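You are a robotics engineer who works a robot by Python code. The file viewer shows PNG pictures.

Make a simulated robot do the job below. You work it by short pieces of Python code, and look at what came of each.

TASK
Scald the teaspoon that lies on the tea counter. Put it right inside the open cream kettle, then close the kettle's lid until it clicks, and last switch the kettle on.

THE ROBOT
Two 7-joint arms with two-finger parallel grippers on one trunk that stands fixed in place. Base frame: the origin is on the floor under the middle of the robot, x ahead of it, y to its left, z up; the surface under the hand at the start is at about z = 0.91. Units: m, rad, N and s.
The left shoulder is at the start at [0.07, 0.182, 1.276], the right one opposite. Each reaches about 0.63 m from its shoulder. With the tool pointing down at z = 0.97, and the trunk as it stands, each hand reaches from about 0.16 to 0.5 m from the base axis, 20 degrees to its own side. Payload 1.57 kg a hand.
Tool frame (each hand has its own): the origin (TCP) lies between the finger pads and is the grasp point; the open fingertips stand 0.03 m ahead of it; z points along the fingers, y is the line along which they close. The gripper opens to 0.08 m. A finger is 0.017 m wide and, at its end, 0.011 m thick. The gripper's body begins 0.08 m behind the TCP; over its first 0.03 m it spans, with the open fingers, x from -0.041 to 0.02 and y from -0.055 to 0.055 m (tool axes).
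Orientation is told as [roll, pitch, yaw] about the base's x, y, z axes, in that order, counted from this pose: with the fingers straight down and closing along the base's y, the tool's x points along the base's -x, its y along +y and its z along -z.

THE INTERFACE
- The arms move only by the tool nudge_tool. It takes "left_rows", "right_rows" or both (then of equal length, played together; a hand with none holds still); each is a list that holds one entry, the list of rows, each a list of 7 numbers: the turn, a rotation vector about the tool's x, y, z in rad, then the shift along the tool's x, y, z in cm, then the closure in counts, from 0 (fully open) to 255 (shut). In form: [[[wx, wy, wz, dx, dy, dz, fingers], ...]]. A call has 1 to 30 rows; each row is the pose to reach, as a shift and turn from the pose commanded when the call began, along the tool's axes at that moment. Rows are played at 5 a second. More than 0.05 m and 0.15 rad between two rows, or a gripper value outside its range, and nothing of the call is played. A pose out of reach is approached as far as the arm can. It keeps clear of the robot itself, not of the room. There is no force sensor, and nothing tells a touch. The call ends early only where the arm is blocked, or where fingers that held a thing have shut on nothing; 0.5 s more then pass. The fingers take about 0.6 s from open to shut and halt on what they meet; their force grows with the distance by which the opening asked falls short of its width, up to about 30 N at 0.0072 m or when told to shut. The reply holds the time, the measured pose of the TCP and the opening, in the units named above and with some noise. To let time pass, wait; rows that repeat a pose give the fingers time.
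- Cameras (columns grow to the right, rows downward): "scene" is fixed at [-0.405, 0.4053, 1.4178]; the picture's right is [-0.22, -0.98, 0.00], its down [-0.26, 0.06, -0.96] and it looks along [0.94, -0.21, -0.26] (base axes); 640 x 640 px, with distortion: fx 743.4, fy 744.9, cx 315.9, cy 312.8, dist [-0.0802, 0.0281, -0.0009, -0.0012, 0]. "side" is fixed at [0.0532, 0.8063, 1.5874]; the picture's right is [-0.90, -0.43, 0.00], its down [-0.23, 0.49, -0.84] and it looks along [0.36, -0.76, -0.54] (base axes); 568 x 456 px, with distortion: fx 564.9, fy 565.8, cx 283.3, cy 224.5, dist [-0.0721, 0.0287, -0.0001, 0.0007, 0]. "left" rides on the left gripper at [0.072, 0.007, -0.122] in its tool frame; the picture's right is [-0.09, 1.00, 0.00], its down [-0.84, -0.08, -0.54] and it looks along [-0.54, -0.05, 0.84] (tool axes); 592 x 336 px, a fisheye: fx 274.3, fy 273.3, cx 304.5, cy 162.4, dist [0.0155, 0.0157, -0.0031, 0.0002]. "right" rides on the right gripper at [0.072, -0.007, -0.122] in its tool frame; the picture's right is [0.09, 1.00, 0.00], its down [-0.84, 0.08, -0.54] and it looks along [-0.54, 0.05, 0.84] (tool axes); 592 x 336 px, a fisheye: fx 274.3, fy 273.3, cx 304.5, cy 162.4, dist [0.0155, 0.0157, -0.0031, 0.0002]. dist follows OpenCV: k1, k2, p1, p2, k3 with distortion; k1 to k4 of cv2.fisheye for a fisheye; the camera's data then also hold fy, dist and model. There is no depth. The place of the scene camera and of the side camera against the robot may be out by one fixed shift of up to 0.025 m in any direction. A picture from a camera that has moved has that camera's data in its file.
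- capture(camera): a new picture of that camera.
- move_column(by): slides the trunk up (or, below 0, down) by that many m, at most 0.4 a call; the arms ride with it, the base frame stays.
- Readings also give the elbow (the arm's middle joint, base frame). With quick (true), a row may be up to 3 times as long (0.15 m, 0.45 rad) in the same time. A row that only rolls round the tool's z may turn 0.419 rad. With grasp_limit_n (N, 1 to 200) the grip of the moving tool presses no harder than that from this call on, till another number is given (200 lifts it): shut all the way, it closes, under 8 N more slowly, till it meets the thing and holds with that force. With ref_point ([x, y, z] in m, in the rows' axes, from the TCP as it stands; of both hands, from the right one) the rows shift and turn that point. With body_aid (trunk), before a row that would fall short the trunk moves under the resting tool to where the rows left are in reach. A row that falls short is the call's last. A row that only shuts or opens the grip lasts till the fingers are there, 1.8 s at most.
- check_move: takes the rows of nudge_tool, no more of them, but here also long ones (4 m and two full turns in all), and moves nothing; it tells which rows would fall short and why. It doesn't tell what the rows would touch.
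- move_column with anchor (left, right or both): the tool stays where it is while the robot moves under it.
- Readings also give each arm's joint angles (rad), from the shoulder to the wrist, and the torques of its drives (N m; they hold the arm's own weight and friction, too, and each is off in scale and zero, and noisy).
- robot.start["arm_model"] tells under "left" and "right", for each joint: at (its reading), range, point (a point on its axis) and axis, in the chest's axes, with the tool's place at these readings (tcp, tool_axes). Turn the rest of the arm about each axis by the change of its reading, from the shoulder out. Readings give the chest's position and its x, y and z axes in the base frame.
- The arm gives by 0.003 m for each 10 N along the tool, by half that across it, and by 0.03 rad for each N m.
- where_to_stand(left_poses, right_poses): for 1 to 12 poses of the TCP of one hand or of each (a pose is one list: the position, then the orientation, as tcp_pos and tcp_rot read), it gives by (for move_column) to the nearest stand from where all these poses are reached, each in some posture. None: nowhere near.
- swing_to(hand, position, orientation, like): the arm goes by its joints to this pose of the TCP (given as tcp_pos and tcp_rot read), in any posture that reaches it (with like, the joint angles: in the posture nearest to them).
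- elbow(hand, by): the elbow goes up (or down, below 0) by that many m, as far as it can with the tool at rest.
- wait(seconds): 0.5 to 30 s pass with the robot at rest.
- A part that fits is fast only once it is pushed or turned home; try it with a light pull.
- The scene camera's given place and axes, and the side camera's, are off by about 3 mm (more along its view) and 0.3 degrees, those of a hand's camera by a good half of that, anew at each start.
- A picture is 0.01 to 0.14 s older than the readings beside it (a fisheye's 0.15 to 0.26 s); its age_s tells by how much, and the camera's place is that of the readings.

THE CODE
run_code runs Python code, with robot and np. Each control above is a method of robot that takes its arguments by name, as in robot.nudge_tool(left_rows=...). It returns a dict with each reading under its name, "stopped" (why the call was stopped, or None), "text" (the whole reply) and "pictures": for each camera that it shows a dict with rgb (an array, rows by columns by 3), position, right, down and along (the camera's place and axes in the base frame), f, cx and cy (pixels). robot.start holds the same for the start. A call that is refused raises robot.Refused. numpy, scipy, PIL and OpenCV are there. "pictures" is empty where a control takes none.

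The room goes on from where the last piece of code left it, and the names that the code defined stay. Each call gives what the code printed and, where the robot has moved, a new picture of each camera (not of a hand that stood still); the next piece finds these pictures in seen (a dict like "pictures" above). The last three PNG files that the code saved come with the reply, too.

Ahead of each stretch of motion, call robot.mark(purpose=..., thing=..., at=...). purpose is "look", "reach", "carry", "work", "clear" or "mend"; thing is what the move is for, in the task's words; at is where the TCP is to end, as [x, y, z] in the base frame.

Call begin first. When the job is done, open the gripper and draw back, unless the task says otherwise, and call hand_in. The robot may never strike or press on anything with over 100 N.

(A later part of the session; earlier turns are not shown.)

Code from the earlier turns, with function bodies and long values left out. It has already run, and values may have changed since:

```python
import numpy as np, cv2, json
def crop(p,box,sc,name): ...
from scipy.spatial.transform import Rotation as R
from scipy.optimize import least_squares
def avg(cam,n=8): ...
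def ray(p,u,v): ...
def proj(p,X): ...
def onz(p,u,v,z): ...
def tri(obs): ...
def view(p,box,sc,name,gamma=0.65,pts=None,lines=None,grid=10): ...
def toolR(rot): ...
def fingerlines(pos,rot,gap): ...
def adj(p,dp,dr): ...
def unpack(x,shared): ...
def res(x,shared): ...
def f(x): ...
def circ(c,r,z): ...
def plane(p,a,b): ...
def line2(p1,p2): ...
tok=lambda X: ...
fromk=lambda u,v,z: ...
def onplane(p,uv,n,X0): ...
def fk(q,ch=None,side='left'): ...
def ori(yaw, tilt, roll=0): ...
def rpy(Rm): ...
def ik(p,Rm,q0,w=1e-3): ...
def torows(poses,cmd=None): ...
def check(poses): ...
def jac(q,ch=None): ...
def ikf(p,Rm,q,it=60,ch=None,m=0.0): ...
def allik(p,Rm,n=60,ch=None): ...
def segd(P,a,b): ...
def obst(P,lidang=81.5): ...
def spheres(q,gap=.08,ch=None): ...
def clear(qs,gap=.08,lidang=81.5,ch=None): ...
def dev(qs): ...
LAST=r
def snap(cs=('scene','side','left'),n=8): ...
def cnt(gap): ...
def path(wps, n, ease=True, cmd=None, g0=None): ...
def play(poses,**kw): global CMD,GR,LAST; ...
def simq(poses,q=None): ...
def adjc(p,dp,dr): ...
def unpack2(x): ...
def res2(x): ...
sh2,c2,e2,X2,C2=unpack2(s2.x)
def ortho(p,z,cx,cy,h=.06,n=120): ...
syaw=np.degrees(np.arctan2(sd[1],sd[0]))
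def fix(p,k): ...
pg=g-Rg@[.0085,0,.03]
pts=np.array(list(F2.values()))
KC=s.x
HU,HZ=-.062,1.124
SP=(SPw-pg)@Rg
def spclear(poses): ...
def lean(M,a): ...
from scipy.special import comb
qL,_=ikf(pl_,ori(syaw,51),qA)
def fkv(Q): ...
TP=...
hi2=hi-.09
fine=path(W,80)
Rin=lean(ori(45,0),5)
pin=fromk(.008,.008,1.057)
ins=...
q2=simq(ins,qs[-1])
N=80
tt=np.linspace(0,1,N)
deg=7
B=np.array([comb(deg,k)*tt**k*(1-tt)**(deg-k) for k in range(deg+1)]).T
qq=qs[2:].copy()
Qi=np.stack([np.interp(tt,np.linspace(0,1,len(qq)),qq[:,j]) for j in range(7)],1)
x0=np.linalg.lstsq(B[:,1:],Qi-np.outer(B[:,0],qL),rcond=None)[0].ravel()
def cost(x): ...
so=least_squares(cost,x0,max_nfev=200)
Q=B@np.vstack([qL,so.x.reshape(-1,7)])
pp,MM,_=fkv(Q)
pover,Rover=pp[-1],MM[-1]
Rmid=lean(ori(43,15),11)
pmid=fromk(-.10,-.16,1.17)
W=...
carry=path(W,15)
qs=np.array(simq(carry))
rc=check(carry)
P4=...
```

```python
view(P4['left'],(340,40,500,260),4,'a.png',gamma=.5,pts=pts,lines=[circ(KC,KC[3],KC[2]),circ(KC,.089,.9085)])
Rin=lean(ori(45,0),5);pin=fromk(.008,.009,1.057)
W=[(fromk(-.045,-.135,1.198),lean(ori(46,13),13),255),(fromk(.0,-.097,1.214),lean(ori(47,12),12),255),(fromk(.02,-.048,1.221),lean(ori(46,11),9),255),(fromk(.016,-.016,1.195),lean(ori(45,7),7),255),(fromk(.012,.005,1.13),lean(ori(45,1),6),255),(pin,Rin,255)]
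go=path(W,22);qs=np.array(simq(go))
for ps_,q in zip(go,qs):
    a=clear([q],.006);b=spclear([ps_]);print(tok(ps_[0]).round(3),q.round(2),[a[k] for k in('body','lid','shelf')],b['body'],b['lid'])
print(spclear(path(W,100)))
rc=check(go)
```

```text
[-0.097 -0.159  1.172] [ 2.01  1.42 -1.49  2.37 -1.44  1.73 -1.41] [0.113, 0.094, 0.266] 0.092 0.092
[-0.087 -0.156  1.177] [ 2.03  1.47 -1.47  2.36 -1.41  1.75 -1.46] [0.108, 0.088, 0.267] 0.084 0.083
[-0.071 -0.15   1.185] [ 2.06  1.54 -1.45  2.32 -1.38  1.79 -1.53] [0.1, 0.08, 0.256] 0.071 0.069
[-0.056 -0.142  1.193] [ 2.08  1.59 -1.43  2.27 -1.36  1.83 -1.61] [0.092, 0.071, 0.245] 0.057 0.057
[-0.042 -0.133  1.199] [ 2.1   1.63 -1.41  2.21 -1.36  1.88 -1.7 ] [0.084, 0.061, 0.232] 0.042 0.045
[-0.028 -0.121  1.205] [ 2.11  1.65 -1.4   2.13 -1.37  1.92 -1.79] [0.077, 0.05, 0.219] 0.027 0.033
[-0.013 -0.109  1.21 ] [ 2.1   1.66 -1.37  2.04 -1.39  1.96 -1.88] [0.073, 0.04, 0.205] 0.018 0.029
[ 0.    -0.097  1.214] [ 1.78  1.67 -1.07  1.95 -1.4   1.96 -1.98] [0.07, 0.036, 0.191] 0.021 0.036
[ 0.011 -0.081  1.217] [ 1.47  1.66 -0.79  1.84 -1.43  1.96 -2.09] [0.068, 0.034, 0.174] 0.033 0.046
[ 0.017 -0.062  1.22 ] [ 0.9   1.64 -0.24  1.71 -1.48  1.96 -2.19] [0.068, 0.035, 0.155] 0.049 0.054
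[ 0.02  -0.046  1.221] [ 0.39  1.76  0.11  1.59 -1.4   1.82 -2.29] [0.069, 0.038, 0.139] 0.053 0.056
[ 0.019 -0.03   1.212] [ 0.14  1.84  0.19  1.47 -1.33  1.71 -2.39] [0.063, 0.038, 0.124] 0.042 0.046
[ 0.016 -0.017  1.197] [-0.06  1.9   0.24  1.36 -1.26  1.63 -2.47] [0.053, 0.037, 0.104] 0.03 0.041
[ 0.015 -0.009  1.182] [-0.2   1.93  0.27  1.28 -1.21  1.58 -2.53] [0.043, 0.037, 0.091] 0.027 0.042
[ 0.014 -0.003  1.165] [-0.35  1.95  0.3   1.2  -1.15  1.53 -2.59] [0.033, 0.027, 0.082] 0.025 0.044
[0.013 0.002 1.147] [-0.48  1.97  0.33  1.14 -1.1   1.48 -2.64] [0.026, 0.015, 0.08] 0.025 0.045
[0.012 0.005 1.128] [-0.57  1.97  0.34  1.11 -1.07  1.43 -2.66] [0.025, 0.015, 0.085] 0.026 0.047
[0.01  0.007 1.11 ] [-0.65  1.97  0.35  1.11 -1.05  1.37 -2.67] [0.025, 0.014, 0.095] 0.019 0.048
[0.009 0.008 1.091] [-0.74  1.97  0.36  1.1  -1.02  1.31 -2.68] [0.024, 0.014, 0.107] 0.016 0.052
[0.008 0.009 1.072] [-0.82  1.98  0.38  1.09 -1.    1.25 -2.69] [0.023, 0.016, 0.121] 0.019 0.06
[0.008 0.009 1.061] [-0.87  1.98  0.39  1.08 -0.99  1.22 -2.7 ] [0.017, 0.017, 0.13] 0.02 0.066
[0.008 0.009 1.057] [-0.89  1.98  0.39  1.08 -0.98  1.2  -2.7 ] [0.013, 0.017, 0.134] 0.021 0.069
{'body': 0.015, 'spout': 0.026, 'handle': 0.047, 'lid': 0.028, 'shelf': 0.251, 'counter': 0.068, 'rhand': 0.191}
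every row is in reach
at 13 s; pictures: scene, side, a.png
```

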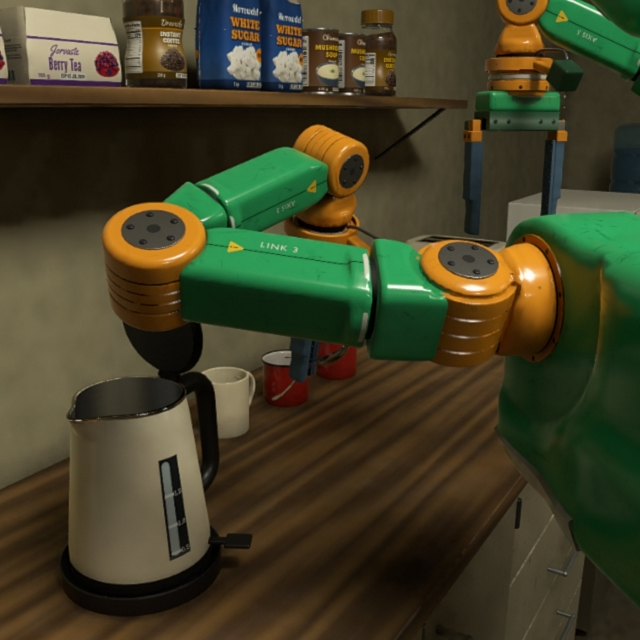

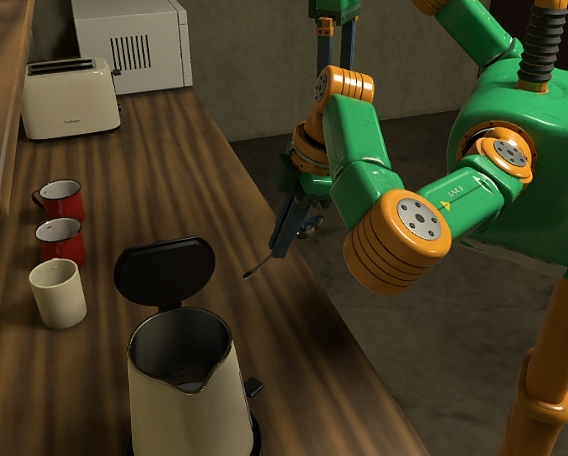

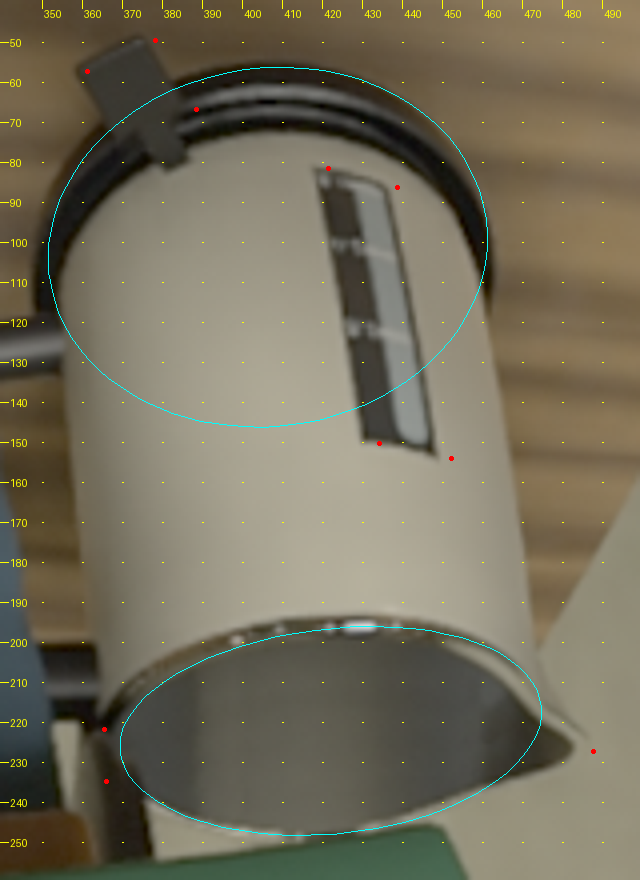

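```python
def simq(poses,q=None,m=.01):
    q=np.array(LAST['left_joint angles']) if q is None else q;qs=[]
    for p,M,_ in poses:
        q,e=ikf(p,M,q,m=m);qs.append(q)
        if e>2e-3:print('ik err',p,e)
    return qs
CH=np.array(LAST['chest position']);CA=np.array(LAST['chest axes']).T
W=[(fromk(-.045,-.13,1.198),lean(ori(46,10),7),255),(fromk(-.002,-.09,1.214),lean(ori(47,9),5),255),(fromk(.017,-.043,1.221),lean(ori(46,9),5),255),(fromk(.015,-.014,1.195),lean(ori(45,6),5),255),(fromk(.012,.005,1.13),lean(ori(45,1),6),255),(pin,Rin,255)]
go=path(W,22);qs=np.array(simq(go))
for ps_,q in zip(go,qs):
    a=clear([q],.006);b=spclear([ps_]);print(tok(ps_[0]).round(3),q.round(2),[a[k] for k in('body','lid','shelf')],b['body'],b['lid'])
print(spclear(path(W,100)),simq(path(W,100))[-1])
rc=check(go)
```

```text
ik err [0.285  0.3615 1.2129] 0.017601699524808768
ik err [0.2871 0.3798 1.2164] 0.027341218861371898
ik err [0.2952 0.3985 1.2196] 0.006035252696685469
[-0.097 -0.159  1.172] [ 2.01  1.41 -1.49  2.37 -1.43  1.74 -1.4 ] [0.113, 0.094, 0.262] 0.092 0.092
[-0.088 -0.155  1.177] [ 2.03  1.43 -1.48  2.33 -1.4   1.77 -1.45] [0.107, 0.088, 0.264] 0.083 0.084
[-0.074 -0.149  1.184] [ 2.05  1.46 -1.46  2.27 -1.36  1.83 -1.52] [0.099, 0.08, 0.252] 0.07 0.072
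[-0.059 -0.141  1.191] [ 2.07  1.49 -1.45  2.2  -1.34  1.89 -1.59] [0.091, 0.071, 0.239] 0.056 0.061
[-0.046 -0.131  1.198] [ 2.08  1.5  -1.44  2.13 -1.35  1.95 -1.67] [0.083, 0.06, 0.226] 0.041 0.049
[-0.033 -0.119  1.203] [ 2.09  1.51 -1.43  2.05 -1.37  1.99 -1.75] [0.076, 0.048, 0.212] 0.025 0.038
[-0.019 -0.107  1.209] [ 2.81  1.51 -2.17  1.97 -1.38  2.   -1.85] [0.071, 0.038, 0.197] 0.013 0.034
[-0.006 -0.094  1.213] [ 2.96  1.49 -2.34  1.87 -1.4   2.   -1.95] [0.067, 0.028, 0.181] 0.017 0.04
[ 0.006 -0.08   1.216] [ 2.96  1.47 -2.35  1.77 -1.44  2.   -2.06] [0.065, 0.025, 0.165] 0.029 0.047
[ 0.013 -0.061  1.22 ] [ 2.96  1.46 -2.35  1.66 -1.48  2.   -2.17] [0.068, 0.032, 0.149] 0.045 0.053
[ 0.017 -0.043  1.221] [ 2.92  1.42 -2.37  1.54 -1.49  1.95 -2.27] [0.07, 0.035, 0.134] 0.051 0.052
[ 0.017 -0.028  1.213] [ 2.86  1.37 -2.4   1.44 -1.47  1.88 -2.36] [0.065, 0.036, 0.117] 0.041 0.043
[ 0.015 -0.015  1.197] [ 2.76  1.33 -2.43  1.33 -1.42  1.79 -2.43] [0.054, 0.036, 0.098] 0.029 0.04
[ 0.014 -0.008  1.182] [ 2.68  1.31 -2.45  1.27 -1.38  1.73 -2.48] [0.043, 0.036, 0.087] 0.026 0.041
[ 0.014 -0.002  1.164] [ 2.6   1.29 -2.46  1.2  -1.34  1.66 -2.53] [0.033, 0.025, 0.08] 0.025 0.043
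[0.013 0.003 1.146] [ 2.51  1.28 -2.47  1.15 -1.29  1.6  -2.58] [0.026, 0.014, 0.079] 0.025 0.045
[0.012 0.005 1.127] [ 2.44  1.27 -2.48  1.14 -1.26  1.54 -2.6 ] [0.025, 0.015, 0.085] 0.025 0.047
[0.01  0.007 1.109] [ 2.37  1.27 -2.49  1.13 -1.23  1.48 -2.61] [0.025, 0.015, 0.095] 0.018 0.048
[0.009 0.008 1.09 ] [ 2.3   1.26 -2.5   1.12 -1.21  1.41 -2.62] [0.024, 0.015, 0.108] 0.016 0.053
[0.008 0.009 1.072] [ 2.22  1.25 -2.5   1.12 -1.18  1.34 -2.63] [0.023, 0.016, 0.121] 0.019 0.06
[0.008 0.009 1.061] [ 2.18  1.25 -2.51  1.11 -1.16  1.3  -2.64] [0.017, 0.017, 0.13] 0.02 0.066
[0.008 0.009 1.057] [ 2.16  1.24 -2.51  1.11 -1.16  1.29 -2.64] [0.013, 0.017, 0.134] 0.021 0.069
ik err [0.2851 0.3505 1.2104] 0.0034273381314419986
ik err [0.2851 0.3542 1.2113] 0.008457775727326795
ik err [0.285  0.3579 1.2121] 0.013167546791394561
ik err [0.285  0.3615 1.2129] 0.017549375316037983
ik err [0.285  0.3651 1.2136] 0.021598950116273666
ik err [0.285  0.3686 1.2143] 0.025195774683741363
ik err [0.2854 0.3723 1.215 ] 0.027411763923200733
ik err [0.2861 0.376  1.2157] 0.02810555291177637
ik err [0.2871 0.3798 1.2164] 0.027359193483654856
ik err [0.2883 0.3836 1.2171] 0.025272053079521302
ik err [0.2898 0.3874 1.2178] 0.021961384017474134
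ik err [0.2915 0.3912 1.2184] 0.017561949393732866
ik err [0.2933 0.3949 1.219 ] 0.012224848269388787
ik err [0.2952 0.3984 1.2196] 0.006115717944016701
{'body': 0.013, 'spout': 0.026, 'handle': 0.047, 'lid': 0.034, 'shelf': 0.248, 'counter': 0.068, 'rhand': 0.191} [ 2.1598  1.2466 -2.5003  1.1102 -1.1626  1.2891 -2.6373]
left hand would fall short: row 9 (row 9: joint 1, 6 at its end (1 is at the shoulder); short by 0.019 m and 0.0 rad; another posture of the arm reaches the last pose; with body_aid the robot looks for a place from which the rows are in reach)
at 13 s; pictures: scene, side
```

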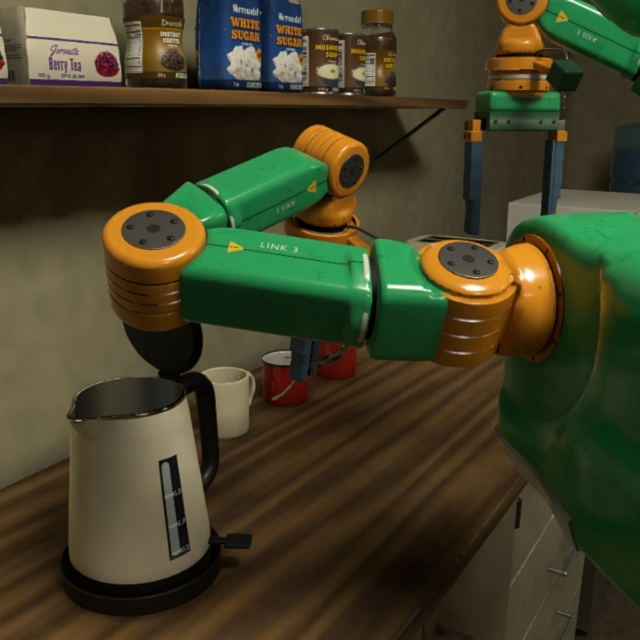

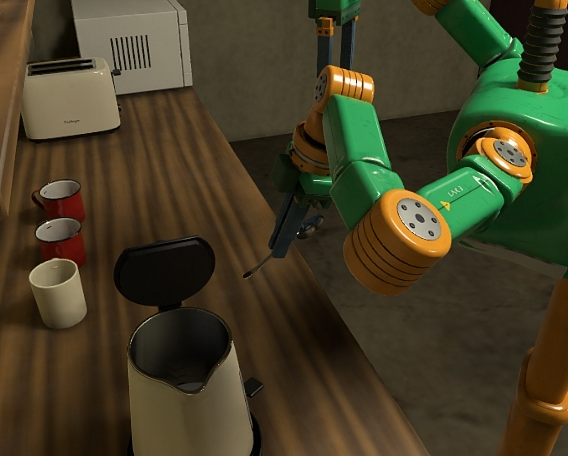

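```python
W=[(fromk(-.045,-.137,1.196),lean(ori(46,14),15),255),(fromk(.004,-.1,1.211),lean(ori(47,16),16),255),(fromk(.024,-.052,1.214),lean(ori(46,16),12),255),(fromk(.017,-.018,1.188),lean(ori(45,9),8),255),(fromk(.012,.005,1.128),lean(ori(45,1),6),255),(pin,Rin,255)]
go=path(W,23);qs=np.array(simq(go))
for ps_,q in zip(go,qs):
    a=clear([q],.006);b=spclear([ps_]);print(tok(ps_[0]).round(3),q.round(2),[a[k] for k in('body','lid','shelf')],b['body'],b['lid'])
print(spclear(path(W,100)),simq(path(W,100))[-1])
rc=check(go)
```

```text
[-0.097 -0.159  1.172] [ 2.02  1.42 -1.49  2.38 -1.44  1.73 -1.4 ] [0.113, 0.094, 0.263] 0.092 0.092
[-0.087 -0.156  1.177] [ 2.03  1.47 -1.47  2.37 -1.41  1.75 -1.44] [0.108, 0.089, 0.267] 0.085 0.084
[-0.072 -0.151  1.184] [ 2.06  1.55 -1.44  2.35 -1.38  1.77 -1.52] [0.1, 0.081, 0.258] 0.073 0.071
[-0.057 -0.144  1.191] [ 2.08  1.62 -1.42  2.31 -1.36  1.81 -1.59] [0.093, 0.073, 0.249] 0.059 0.059
[-0.043 -0.136  1.197] [ 2.1   1.67 -1.4   2.27 -1.35  1.84 -1.68] [0.085, 0.064, 0.238] 0.045 0.047
[-0.029 -0.126  1.202] [ 2.12  1.71 -1.39  2.21 -1.36  1.88 -1.76] [0.078, 0.053, 0.228] 0.03 0.034
[-0.014 -0.115  1.207] [ 2.13  1.74 -1.37  2.16 -1.39  1.9  -1.84] [0.073, 0.045, 0.218] 0.02 0.027
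[ 0.    -0.104  1.21 ] [ 2.13  1.77 -1.36  2.1  -1.41  1.92 -1.93] [0.069, 0.04, 0.207] 0.021 0.032
[ 0.011 -0.09   1.212] [ 2.13  1.77 -1.36  2.01 -1.45  1.94 -2.03] [0.065, 0.038, 0.194] 0.03 0.043
[ 0.02  -0.072  1.213] [ 2.12  1.73 -1.37  1.91 -1.51  1.94 -2.12] [0.063, 0.038, 0.177] 0.045 0.052
[ 0.024 -0.055  1.214] [ 2.1   1.68 -1.38  1.81 -1.56  1.94 -2.2 ] [0.062, 0.041, 0.161] 0.053 0.058
[ 0.023 -0.042  1.211] [ 2.08  1.63 -1.4   1.72 -1.59  1.93 -2.26] [0.06, 0.042, 0.149] 0.046 0.055
[ 0.02  -0.029  1.201] [ 2.04  1.56 -1.44  1.59 -1.6   1.91 -2.33] [0.053, 0.041, 0.133] 0.035 0.047
[ 0.017 -0.018  1.188] [ 2.    1.5  -1.48  1.47 -1.6   1.88 -2.39] [0.045, 0.04, 0.113] 0.029 0.043
[ 0.016 -0.01   1.175] [ 1.97  1.46 -1.51  1.37 -1.59  1.85 -2.44] [0.038, 0.036, 0.098] 0.027 0.044
[ 0.014 -0.003  1.16 ] [ 1.92  1.41 -1.55  1.26 -1.58  1.81 -2.5 ] [0.03, 0.023, 0.086] 0.026 0.045
[0.013 0.002 1.143] [ 1.87  1.37 -1.58  1.17 -1.55  1.77 -2.54] [0.026, 0.015, 0.082] 0.026 0.046
[0.012 0.005 1.126] [ 1.82  1.36 -1.6   1.14 -1.53  1.72 -2.56] [0.025, 0.015, 0.086] 0.024 0.047
[0.01  0.007 1.108] [ 1.77  1.35 -1.62  1.13 -1.51  1.66 -2.57] [0.025, 0.014, 0.096] 0.018 0.048
[0.009 0.008 1.09 ] [ 1.72  1.35 -1.65  1.12 -1.49  1.59 -2.58] [0.024, 0.014, 0.108] 0.016 0.053
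[0.008 0.009 1.072] [ 1.66  1.34 -1.67  1.12 -1.47  1.52 -2.58] [0.023, 0.015, 0.121] 0.019 0.06
[0.008 0.009 1.061] [ 1.63  1.34 -1.68  1.11 -1.46  1.48 -2.59] [0.017, 0.017, 0.13] 0.02 0.066
[0.008 0.009 1.057] [ 1.62  1.33 -1.69  1.11 -1.46  1.47 -2.59] [0.013, 0.017, 0.134] 0.021 0.069
{'body': 0.015, 'spout': 0.026, 'handle': 0.047, 'lid': 0.027, 'shelf': 0.26, 'counter': 0.068, 'rhand': 0.191} [ 1.6132  1.3351 -1.6794  1.1102 -1.4577  1.4683 -2.5887]
every row is in reach
at 13 s; pictures: scene, side
```

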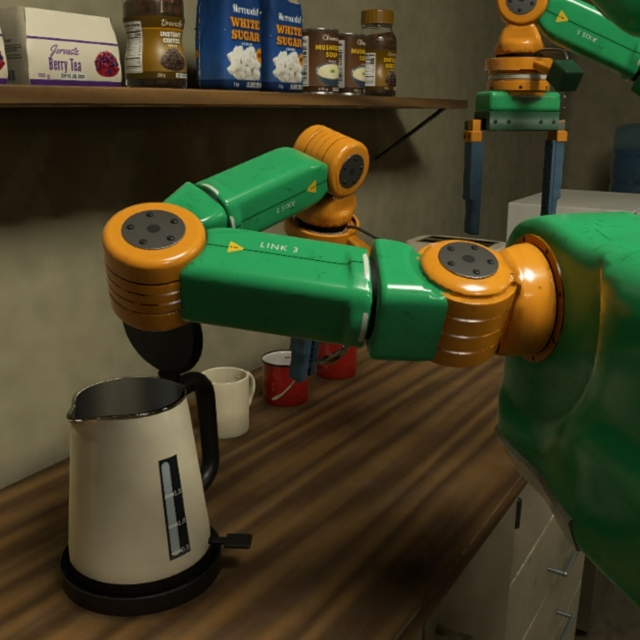

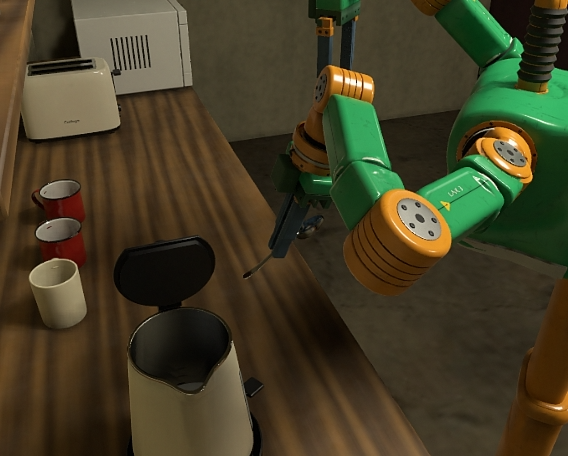

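```python
robot.mark(purpose='carry',thing='teaspoon',at=pin.tolist());r=play(go)
P5=snap()
view(P5['scene'],(40,230,260,450),4,'a.png',gamma=.5,pts=pts,lines=[circ(KC,KC[3],KC[2])],grid=20)
view(P5['side'],(90,200,310,420),4,'b.png',gamma=.5,pts=pts,lines=[circ(KC,KC[3],KC[2])],grid=20)
```

```text
time: 17.6
left_tcp_pos: [0.349, 0.4433, 1.0558]
left_tcp_rot: [-0.086, 0.0, 0.788]
left_finger_gap: 0.0053
left_joint angles: [1.52, 1.346, -1.55, 1.134, -1.497, 1.491, -2.569]
left_joint torques: [4.38, 0.08, 2.95, 0.05, 0.01, -0.12, 0.01]
left_elbow: [0.1406, 0.3896, 1.2756]
left joints allow a turn about the tool's z of: [0.349, -5.585]
trunk travel left (down, up): [-0.914, 0.026]
chest position: [0.0037, 0.0026, 1.2763]
chest axes: [[1.0, 0.0, -0.0023], [0.0, 1.0, -0.0024], [0.0023, 0.0024, 1.0]]
stopped None err [ 0.0007 -0.0005 -0.0012] [0.0012 0.0006 0.0026]
at 18 s; pictures: scene, left, side, a.png, b.png
```

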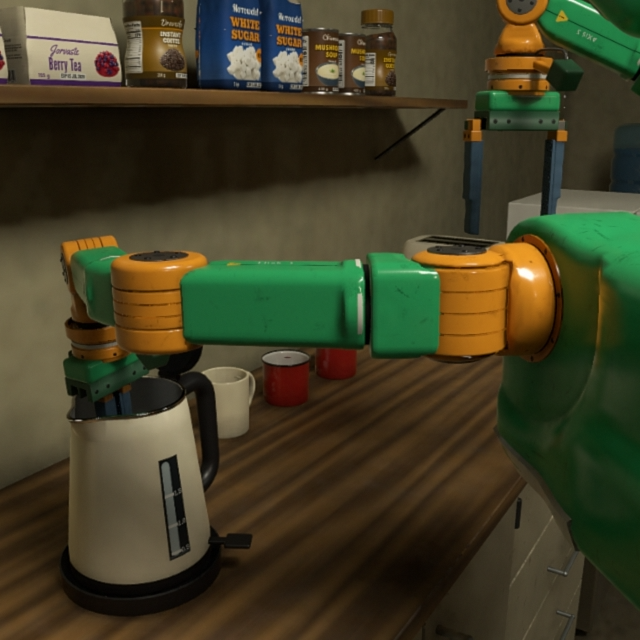

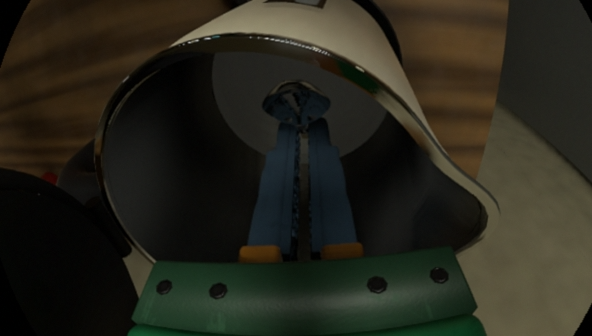

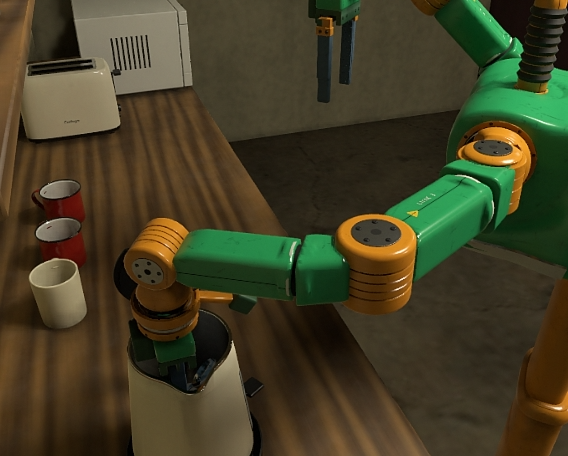

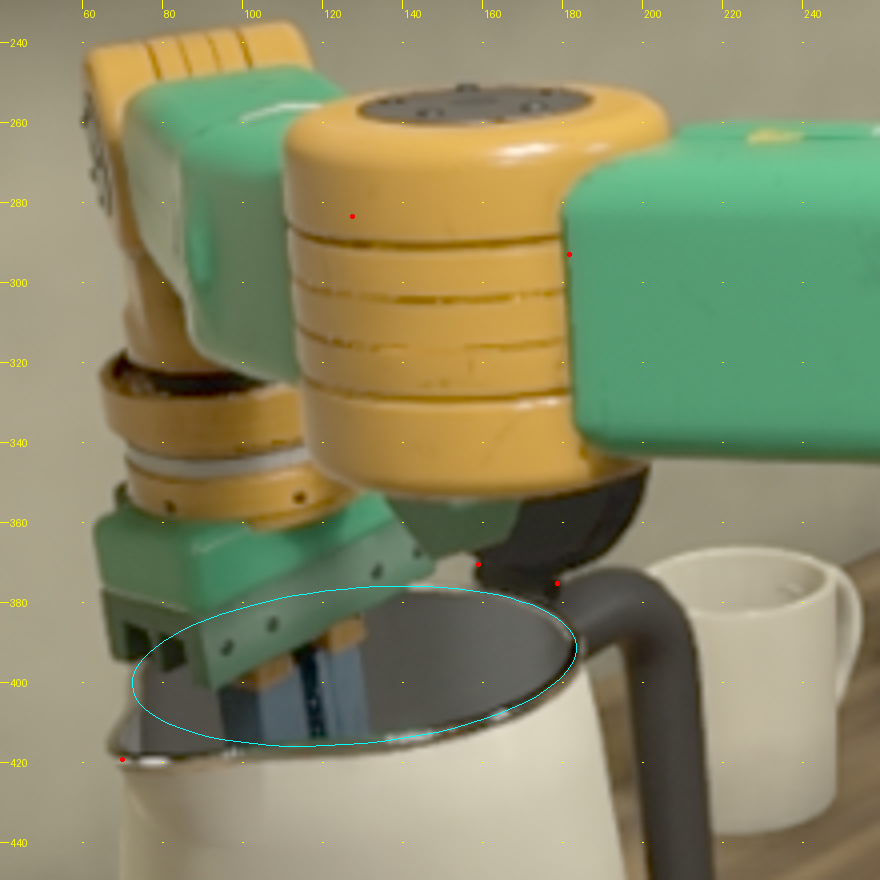

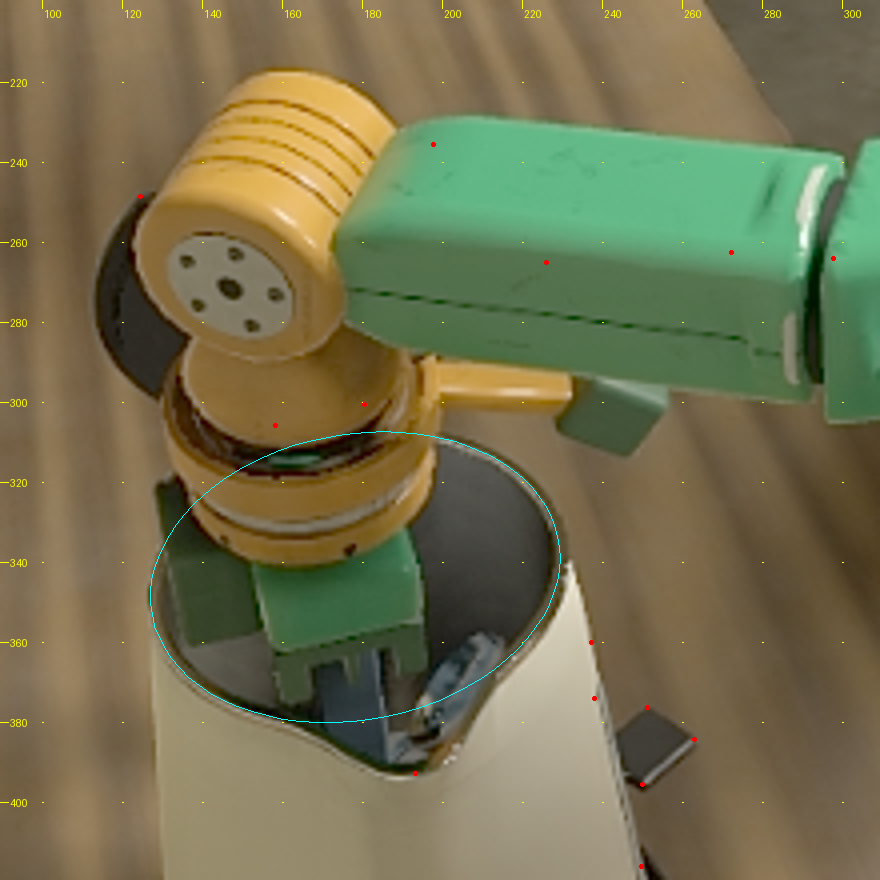

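```python
robot.mark(purpose='clear',thing='teaspoon',at=pin.tolist());r=play([(pin,Rin,cnt(.026))])
P6=snap()
view(P6['left'],(180,20,420,200),4,'a.png',gamma=.45,grid=20)
```

```text
time: 18.1
left_tcp_pos: [0.3491, 0.4431, 1.0561]
left_tcp_rot: [-0.086, 0.001, 0.785]
left_finger_gap: 0.0263
left_joint angles: [1.52, 1.344, -1.55, 1.133, -1.497, 1.492, -2.571]
left_joint torques: [4.71, 0.19, 3.04, -0.36, 0.07, -0.05, -0.03]
left_elbow: [0.1406, 0.3896, 1.2756]
left joints allow a turn about the tool's z of: [0.349, -5.585]
trunk travel left (down, up): [-0.914, 0.026]
chest position: [0.0038, 0.0025, 1.2763]
chest axes: [[1.0, 0.0, -0.0023], [0.0, 1.0, -0.0023], [0.0023, 0.0023, 1.0]]
stopped None err [ 0.0008 -0.0007 -0.0009] [ 0.0005  0.0013 -0.0004]
at 18 s; pictures: scene, left, side, a.png
```

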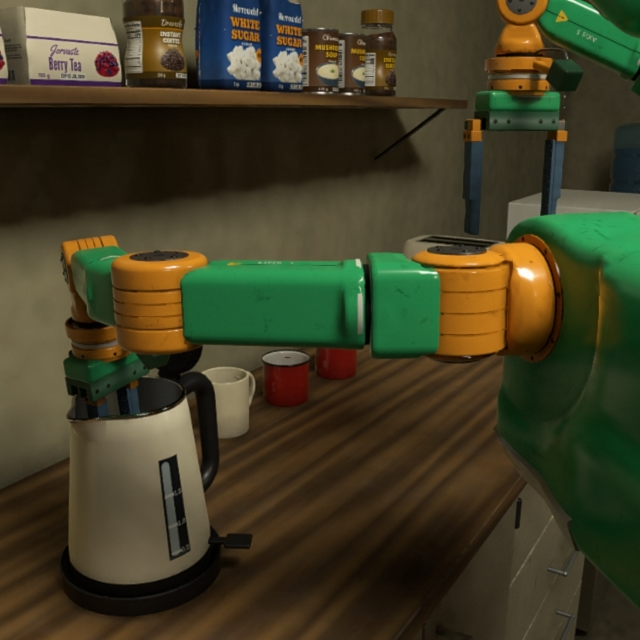

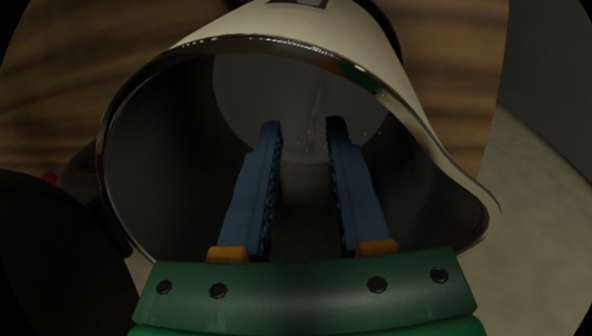

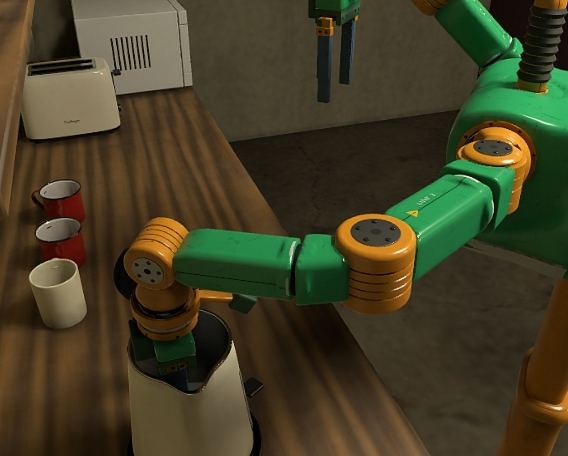

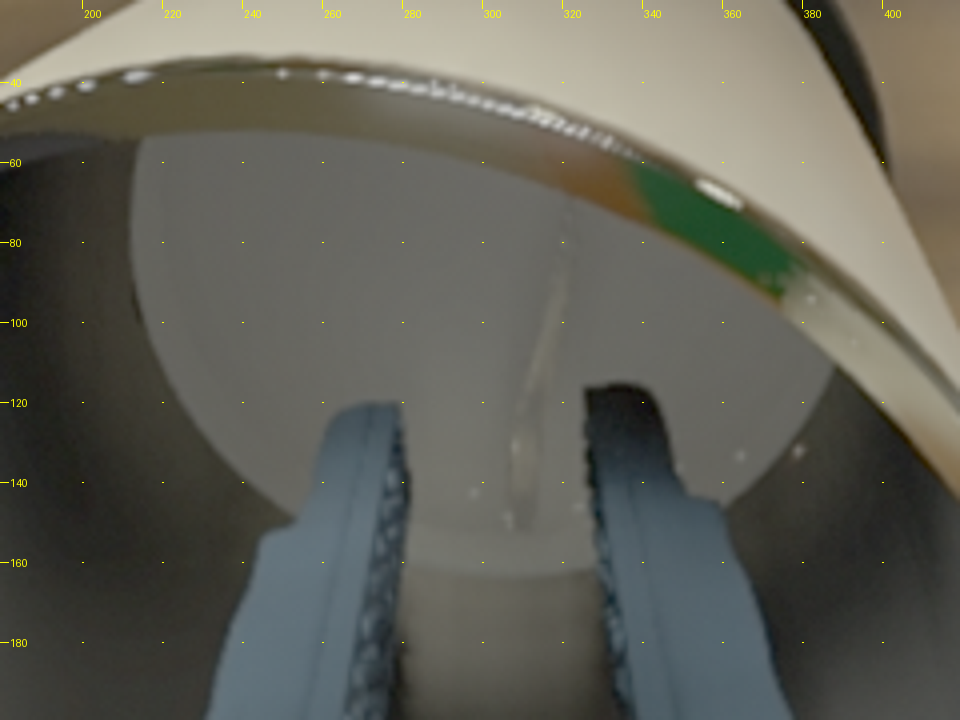

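```python
def lidpt(s,v,n,ang):
    a=np.radians(ang);return fromk(HU+s*np.cos(a)-n*np.sin(a),v,HZ+s*np.sin(a)+n*np.cos(a))
def lidlines(ang,n0=0.):
    t=np.linspace(0,2*np.pi,60);L=[np.array([lidpt(min(.062+.0575*np.cos(x),.1035),.0575*np.sin(x),n0,ang) for x in t])]
    L.append(np.array([lidpt(.075+.011*np.cos(x),.011*np.sin(x),n0+.024,ang) for x in t]))
    for v in(0,-.03):
        h=np.sqrt(.0575**2-v*v);L.append(np.array([lidpt(.062+x,v,n0+.011*(1-(x*x+v*v)/.0575**2),ang) for x in np.linspace(-h,.0415,20)]))
    return L
view(C2['l1'],(530,205,592,336),7,'a.png',gamma=.45,lines=lidlines(81.3))
view(C2['right'],(510,110,592,205),8,'b.png',gamma=.45,lines=lidlines(81.3))
view(C2['scene'],(105,275,225,395),6,'c.png',gamma=.45,lines=lidlines(81.3))
E=np.array([0,.011,.03])
def lidpose(ang,M,s=.088,v=-.03,n=.007,g=255): return (lidpt(s,v,n,ang)-M@E,M,g)
def tip(u,v,z,M,g=255): return (fromk(u,v,z)-M@[0,0,.03],M,g)
for tl,ln in [(20,0),(30,0),(35,5),(25,5),(12,0)]:
    Ml=lean(ori(45,tl),ln)
    W=[(fromk(.012,.003,1.125),lean(ori(45,2),6),cnt(.02)),tip(.008,-.02,1.145,lean(ori(45,9),8),255),tip(-.012,-.07,1.17,lean(ori(45,15),10)),tip(-.055,-.084,1.19,lean(ori(45,17),8)),tip(-.088,-.06,1.205,lean(ori(45,(tl+17)/2),ln+1)),lidpose(90,Ml)]
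    go=path(W,18);qs=np.array(simq(go));arc=[lidpose(a,lean(ori(45,12+(tl-12)*a/90),ln)) for a in np.linspace(85,0,12)]
    q2=np.array(simq(arc,qs[-1]));print(tl,ln,qs.max(0).round(2),qs[-1].round(2),q2.max(0).round(2),q2[-1].round(2),clear(qs,0));check(go+arc)
```

```text
20 0 [ 2.1   1.66 -1.26  2.04 -1.49  2.   -1.77] [ 2.1   1.14 -1.52  1.63 -1.66  1.98 -1.95] [ 2.19  1.56 -1.52  1.74 -1.64  2.   -1.97] [ 2.08  1.56 -1.68  1.74 -1.67  1.85 -2.22] {'body': 0.018, 'spout': 0.017, 'handle': 0.041, 'lid': 0.006, 'shelf': 0.09, 'counter': 0.125, 'rhand': 0.155}
every row is in reach
30 0 [ 2.06  1.66 -1.26  2.03 -1.49  2.   -1.73] [ 2.06  1.21 -1.48  1.9  -1.77  1.96 -1.81] [ 2.09  1.56 -1.46  1.89 -1.67  1.99 -1.84] [ 1.97  1.56 -1.56  1.74 -1.67  1.85 -2.22] {'body': 0.018, 'spout': 0.017, 'handle': 0.041, 'lid': 0.006, 'shelf': 0.091, 'counter': 0.126, 'rhand': 0.148}
every row is in reach
35 5 [ 1.95  1.66 -1.26  2.05 -1.49  1.97 -1.7 ] [ 1.93  1.31 -1.32  2.05 -1.84  1.92 -1.75] [ 1.96  1.62 -1.29  2.04 -1.63  1.94 -1.78] [ 1.84  1.62 -1.41  1.74 -1.63  1.79 -2.26] {'body': 0.018, 'spout': 0.017, 'handle': 0.041, 'lid': 0.005, 'shelf': 0.091, 'counter': 0.126, 'rhand': 0.153}
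every row is in reach
25 5 [ 1.95  1.66 -1.26  2.03 -1.49  1.98 -1.76] [ 1.95  1.24 -1.3   1.81 -1.73  1.96 -1.88] [ 1.97  1.62 -1.29  1.8  -1.63  1.98 -1.91] [ 1.83  1.62 -1.41  1.74 -1.63  1.79 -2.26] {'body': 0.018, 'spout': 0.017, 'handle': 0.041, 'lid': 0.005, 'shelf': 0.09, 'counter': 0.125, 'rhand': 0.161}
every row is in reach
12 0 [ 2.13  1.66 -1.26  2.04 -1.49  2.   -1.78] [ 2.13  1.06 -1.58  1.39 -1.58  2.   -2.07] [ 2.25  1.56 -1.61  1.74 -1.57  2.   -2.08] [ 2.18  1.56 -1.77  1.74 -1.67  1.85 -2.22] {'body': 0.018, 'spout': 0.017, 'handle': 0.041, 'lid': 0.006, 'shelf': 0.091, 'counter': 0.125, 'rhand': 0.159}
every row is in reach
at 18 s; pictures: scene, side, a.png, b.png, c.png
```

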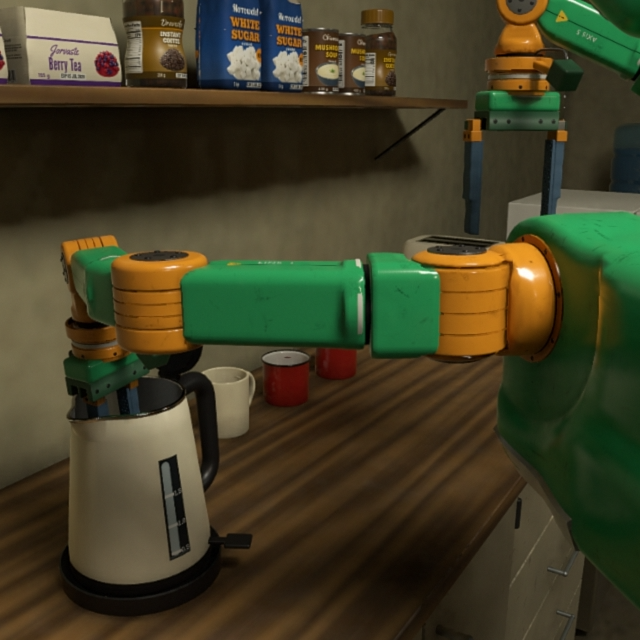

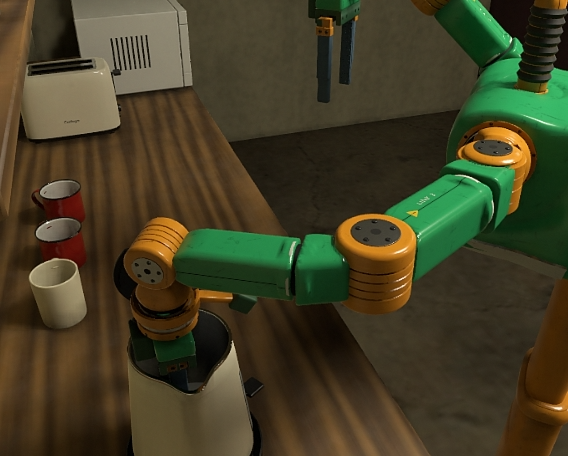

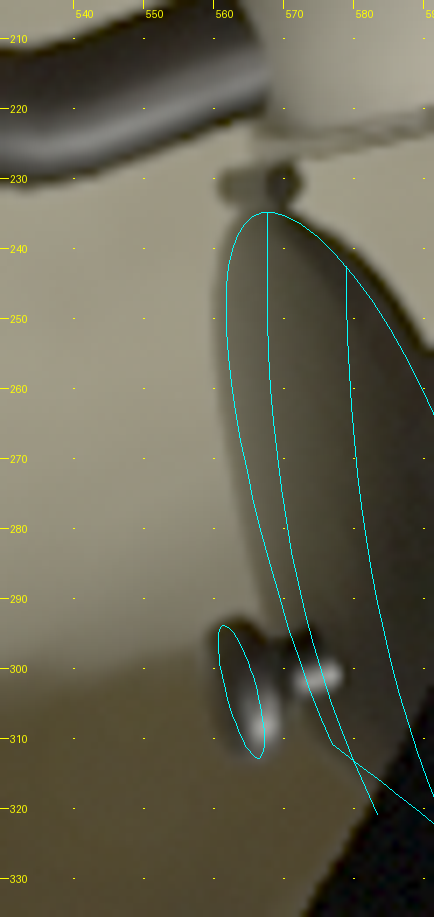

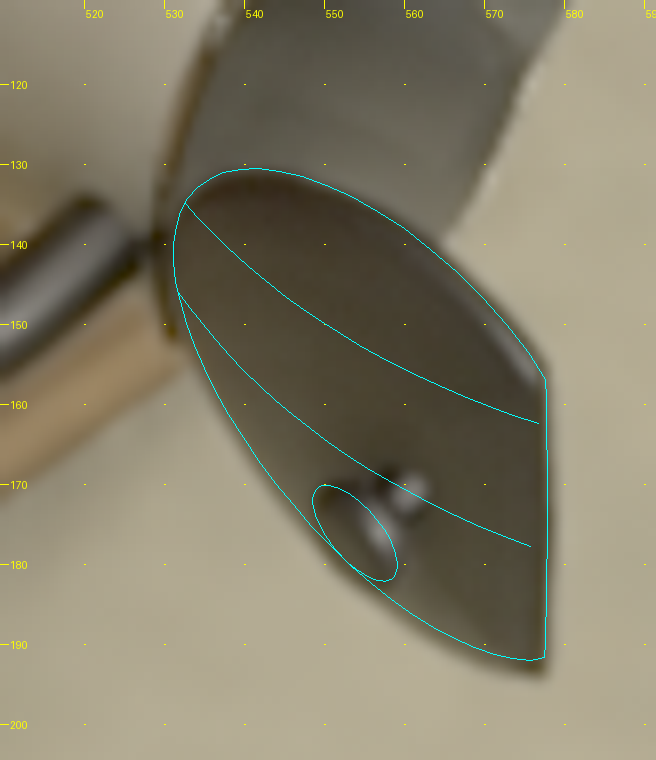

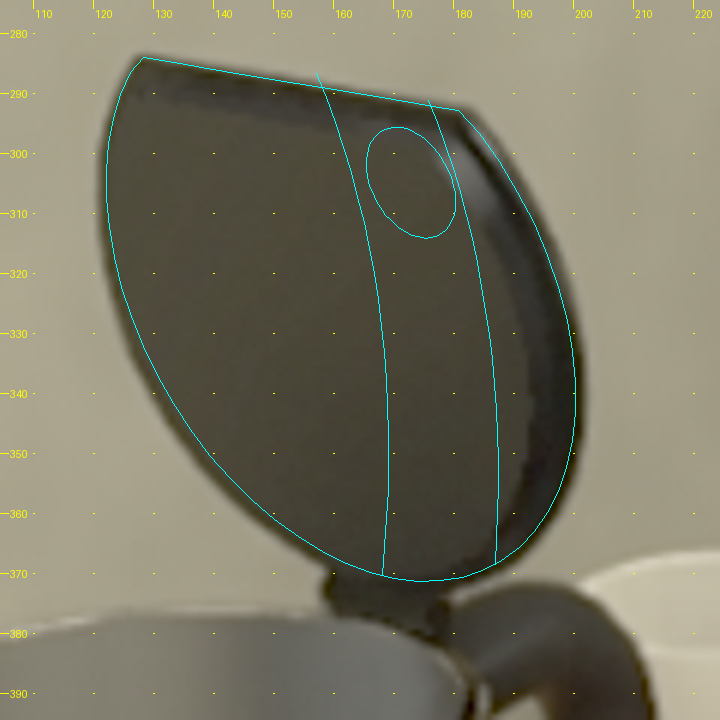

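```python
Ml=lean(ori(45,33),3)
W=[(fromk(.012,.003,1.125),lean(ori(45,2),6),cnt(.02)),tip(.008,-.02,1.147,lean(ori(45,9),8),255),tip(-.012,-.07,1.172,lean(ori(45,16),10)),tip(-.056,-.085,1.19,lean(ori(45,20),8)),tip(-.089,-.062,1.204,lean(ori(45,27),5)),lidpose(91,Ml)]
go=path(W,17);qs=np.array(simq(go))
for ps_,q in zip(go,qs):
    a=clear([q],0);print(tok(ps_[0]).round(3),q.round(2),[a[k] for k in('body','lid','shelf')])
rc=check(go)
if rc['text'].startswith('every') and clear(qs[:-3],0)['lid']>.009:
    robot.mark(purpose='reach',thing="kettle's lid",at=go[-1][0].tolist());r=play(go)
    P7=snap();FL=fingerlines(np.array(r['left_tcp_pos']),r['left_tcp_rot'],r['left_finger_gap'])
    view(P7['left'],(200,20,440,200),4,'a.png',gamma=.45,lines=lidlines(81.3)+FL,grid=20)
    view(P7['scene'],(40,230,260,450),4,'b.png',gamma=.5,lines=lidlines(81.3)+FL,grid=20)
```

```text
[0.008 0.009 1.062] [ 1.53  1.34 -1.54  1.11 -1.5   1.51 -2.58] [0.018, 0.017, 0.129]
[0.008 0.008 1.077] [ 1.58  1.35 -1.53  1.12 -1.52  1.57 -2.58] [0.027, 0.015, 0.117]
[0.01  0.006 1.1  ] [ 1.64  1.36 -1.5   1.16 -1.54  1.64 -2.56] [0.028, 0.015, 0.103]
[0.012 0.004 1.122] [ 1.7   1.38 -1.47  1.2  -1.57  1.71 -2.54] [0.028, 0.016, 0.093]
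[ 0.013 -0.002  1.143] [ 1.76  1.42 -1.44  1.28 -1.58  1.77 -2.49] [0.029, 0.015, 0.091]
[ 0.013 -0.013  1.163] [ 1.82  1.48 -1.4   1.42 -1.59  1.82 -2.41] [0.033, 0.025, 0.104]
[ 0.012 -0.026  1.178] [ 1.85  1.54 -1.36  1.57 -1.59  1.85 -2.33] [0.037, 0.039, 0.123]
[ 0.008 -0.045  1.187] [ 1.88  1.61 -1.34  1.74 -1.56  1.86 -2.22] [0.039, 0.034, 0.15]
[ 0.001 -0.066  1.195] [ 1.91  1.66 -1.31  1.91 -1.53  1.87 -2.1 ] [0.044, 0.026, 0.177]
[-0.011 -0.082  1.203] [ 1.93  1.65 -1.28  2.02 -1.51  1.89 -1.97] [0.054, 0.019, 0.192]
[-0.033 -0.092  1.211] [ 1.94  1.56 -1.27  2.08 -1.5   1.92 -1.84] [0.067, 0.019, 0.203]
[-0.052 -0.095  1.218] [ 1.95  1.46 -1.26  2.09 -1.52  1.95 -1.74] [0.078, 0.022, 0.208]
[-0.07  -0.088  1.224] [ 1.95  1.35 -1.27  2.07 -1.58  1.97 -1.69] [0.086, 0.015, 0.204]
[-0.086 -0.077  1.23 ] [ 1.94  1.26 -1.3   2.03 -1.67  1.98 -1.67] [0.092, 0.016, 0.198]
[-0.088 -0.063  1.235] [ 1.94  1.24 -1.31  2.01 -1.75  1.98 -1.71] [0.094, 0.014, 0.189]
[-0.083 -0.051  1.237] [ 1.94  1.25 -1.32  1.99 -1.8   1.96 -1.76] [0.093, 0.009, 0.18]
[-0.08  -0.046  1.238] [ 1.94  1.26 -1.33  1.99 -1.82  1.96 -1.78] [0.093, 0.007, 0.177]
every row is in reach
time: 22.1
left_tcp_pos: [0.3721, 0.3414, 1.2393]
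left_tcp_rot: [-0.061, -0.573, 0.817]
left_finger_gap: 0.0
left_joint angles: [1.922, 1.258, -1.304, 1.998, -1.824, 1.965, -1.77]
left_joint torques: [4.88, -1.29, 2.87, -0.55, -0.45, -0.11, 0.02]
left_elbow: [0.1492, 0.3815, 1.3153]
left joints allow a turn about the tool's z of: [1.222, -4.712]
trunk travel left (down, up): [-0.914, 0.026]
chest position: [0.0041, 0.0024, 1.2774]
chest axes: [[1.0, 0.0, -0.0024], [0.0, 1.0, -0.0018], [0.0024, 0.0018, 1.0]]
stopped None err [ 0.001  -0.0008  0.0017] [-0.0005  0.0021 -0.0016]
at 22 s; pictures: scene, left, side, a.png, b.png
```

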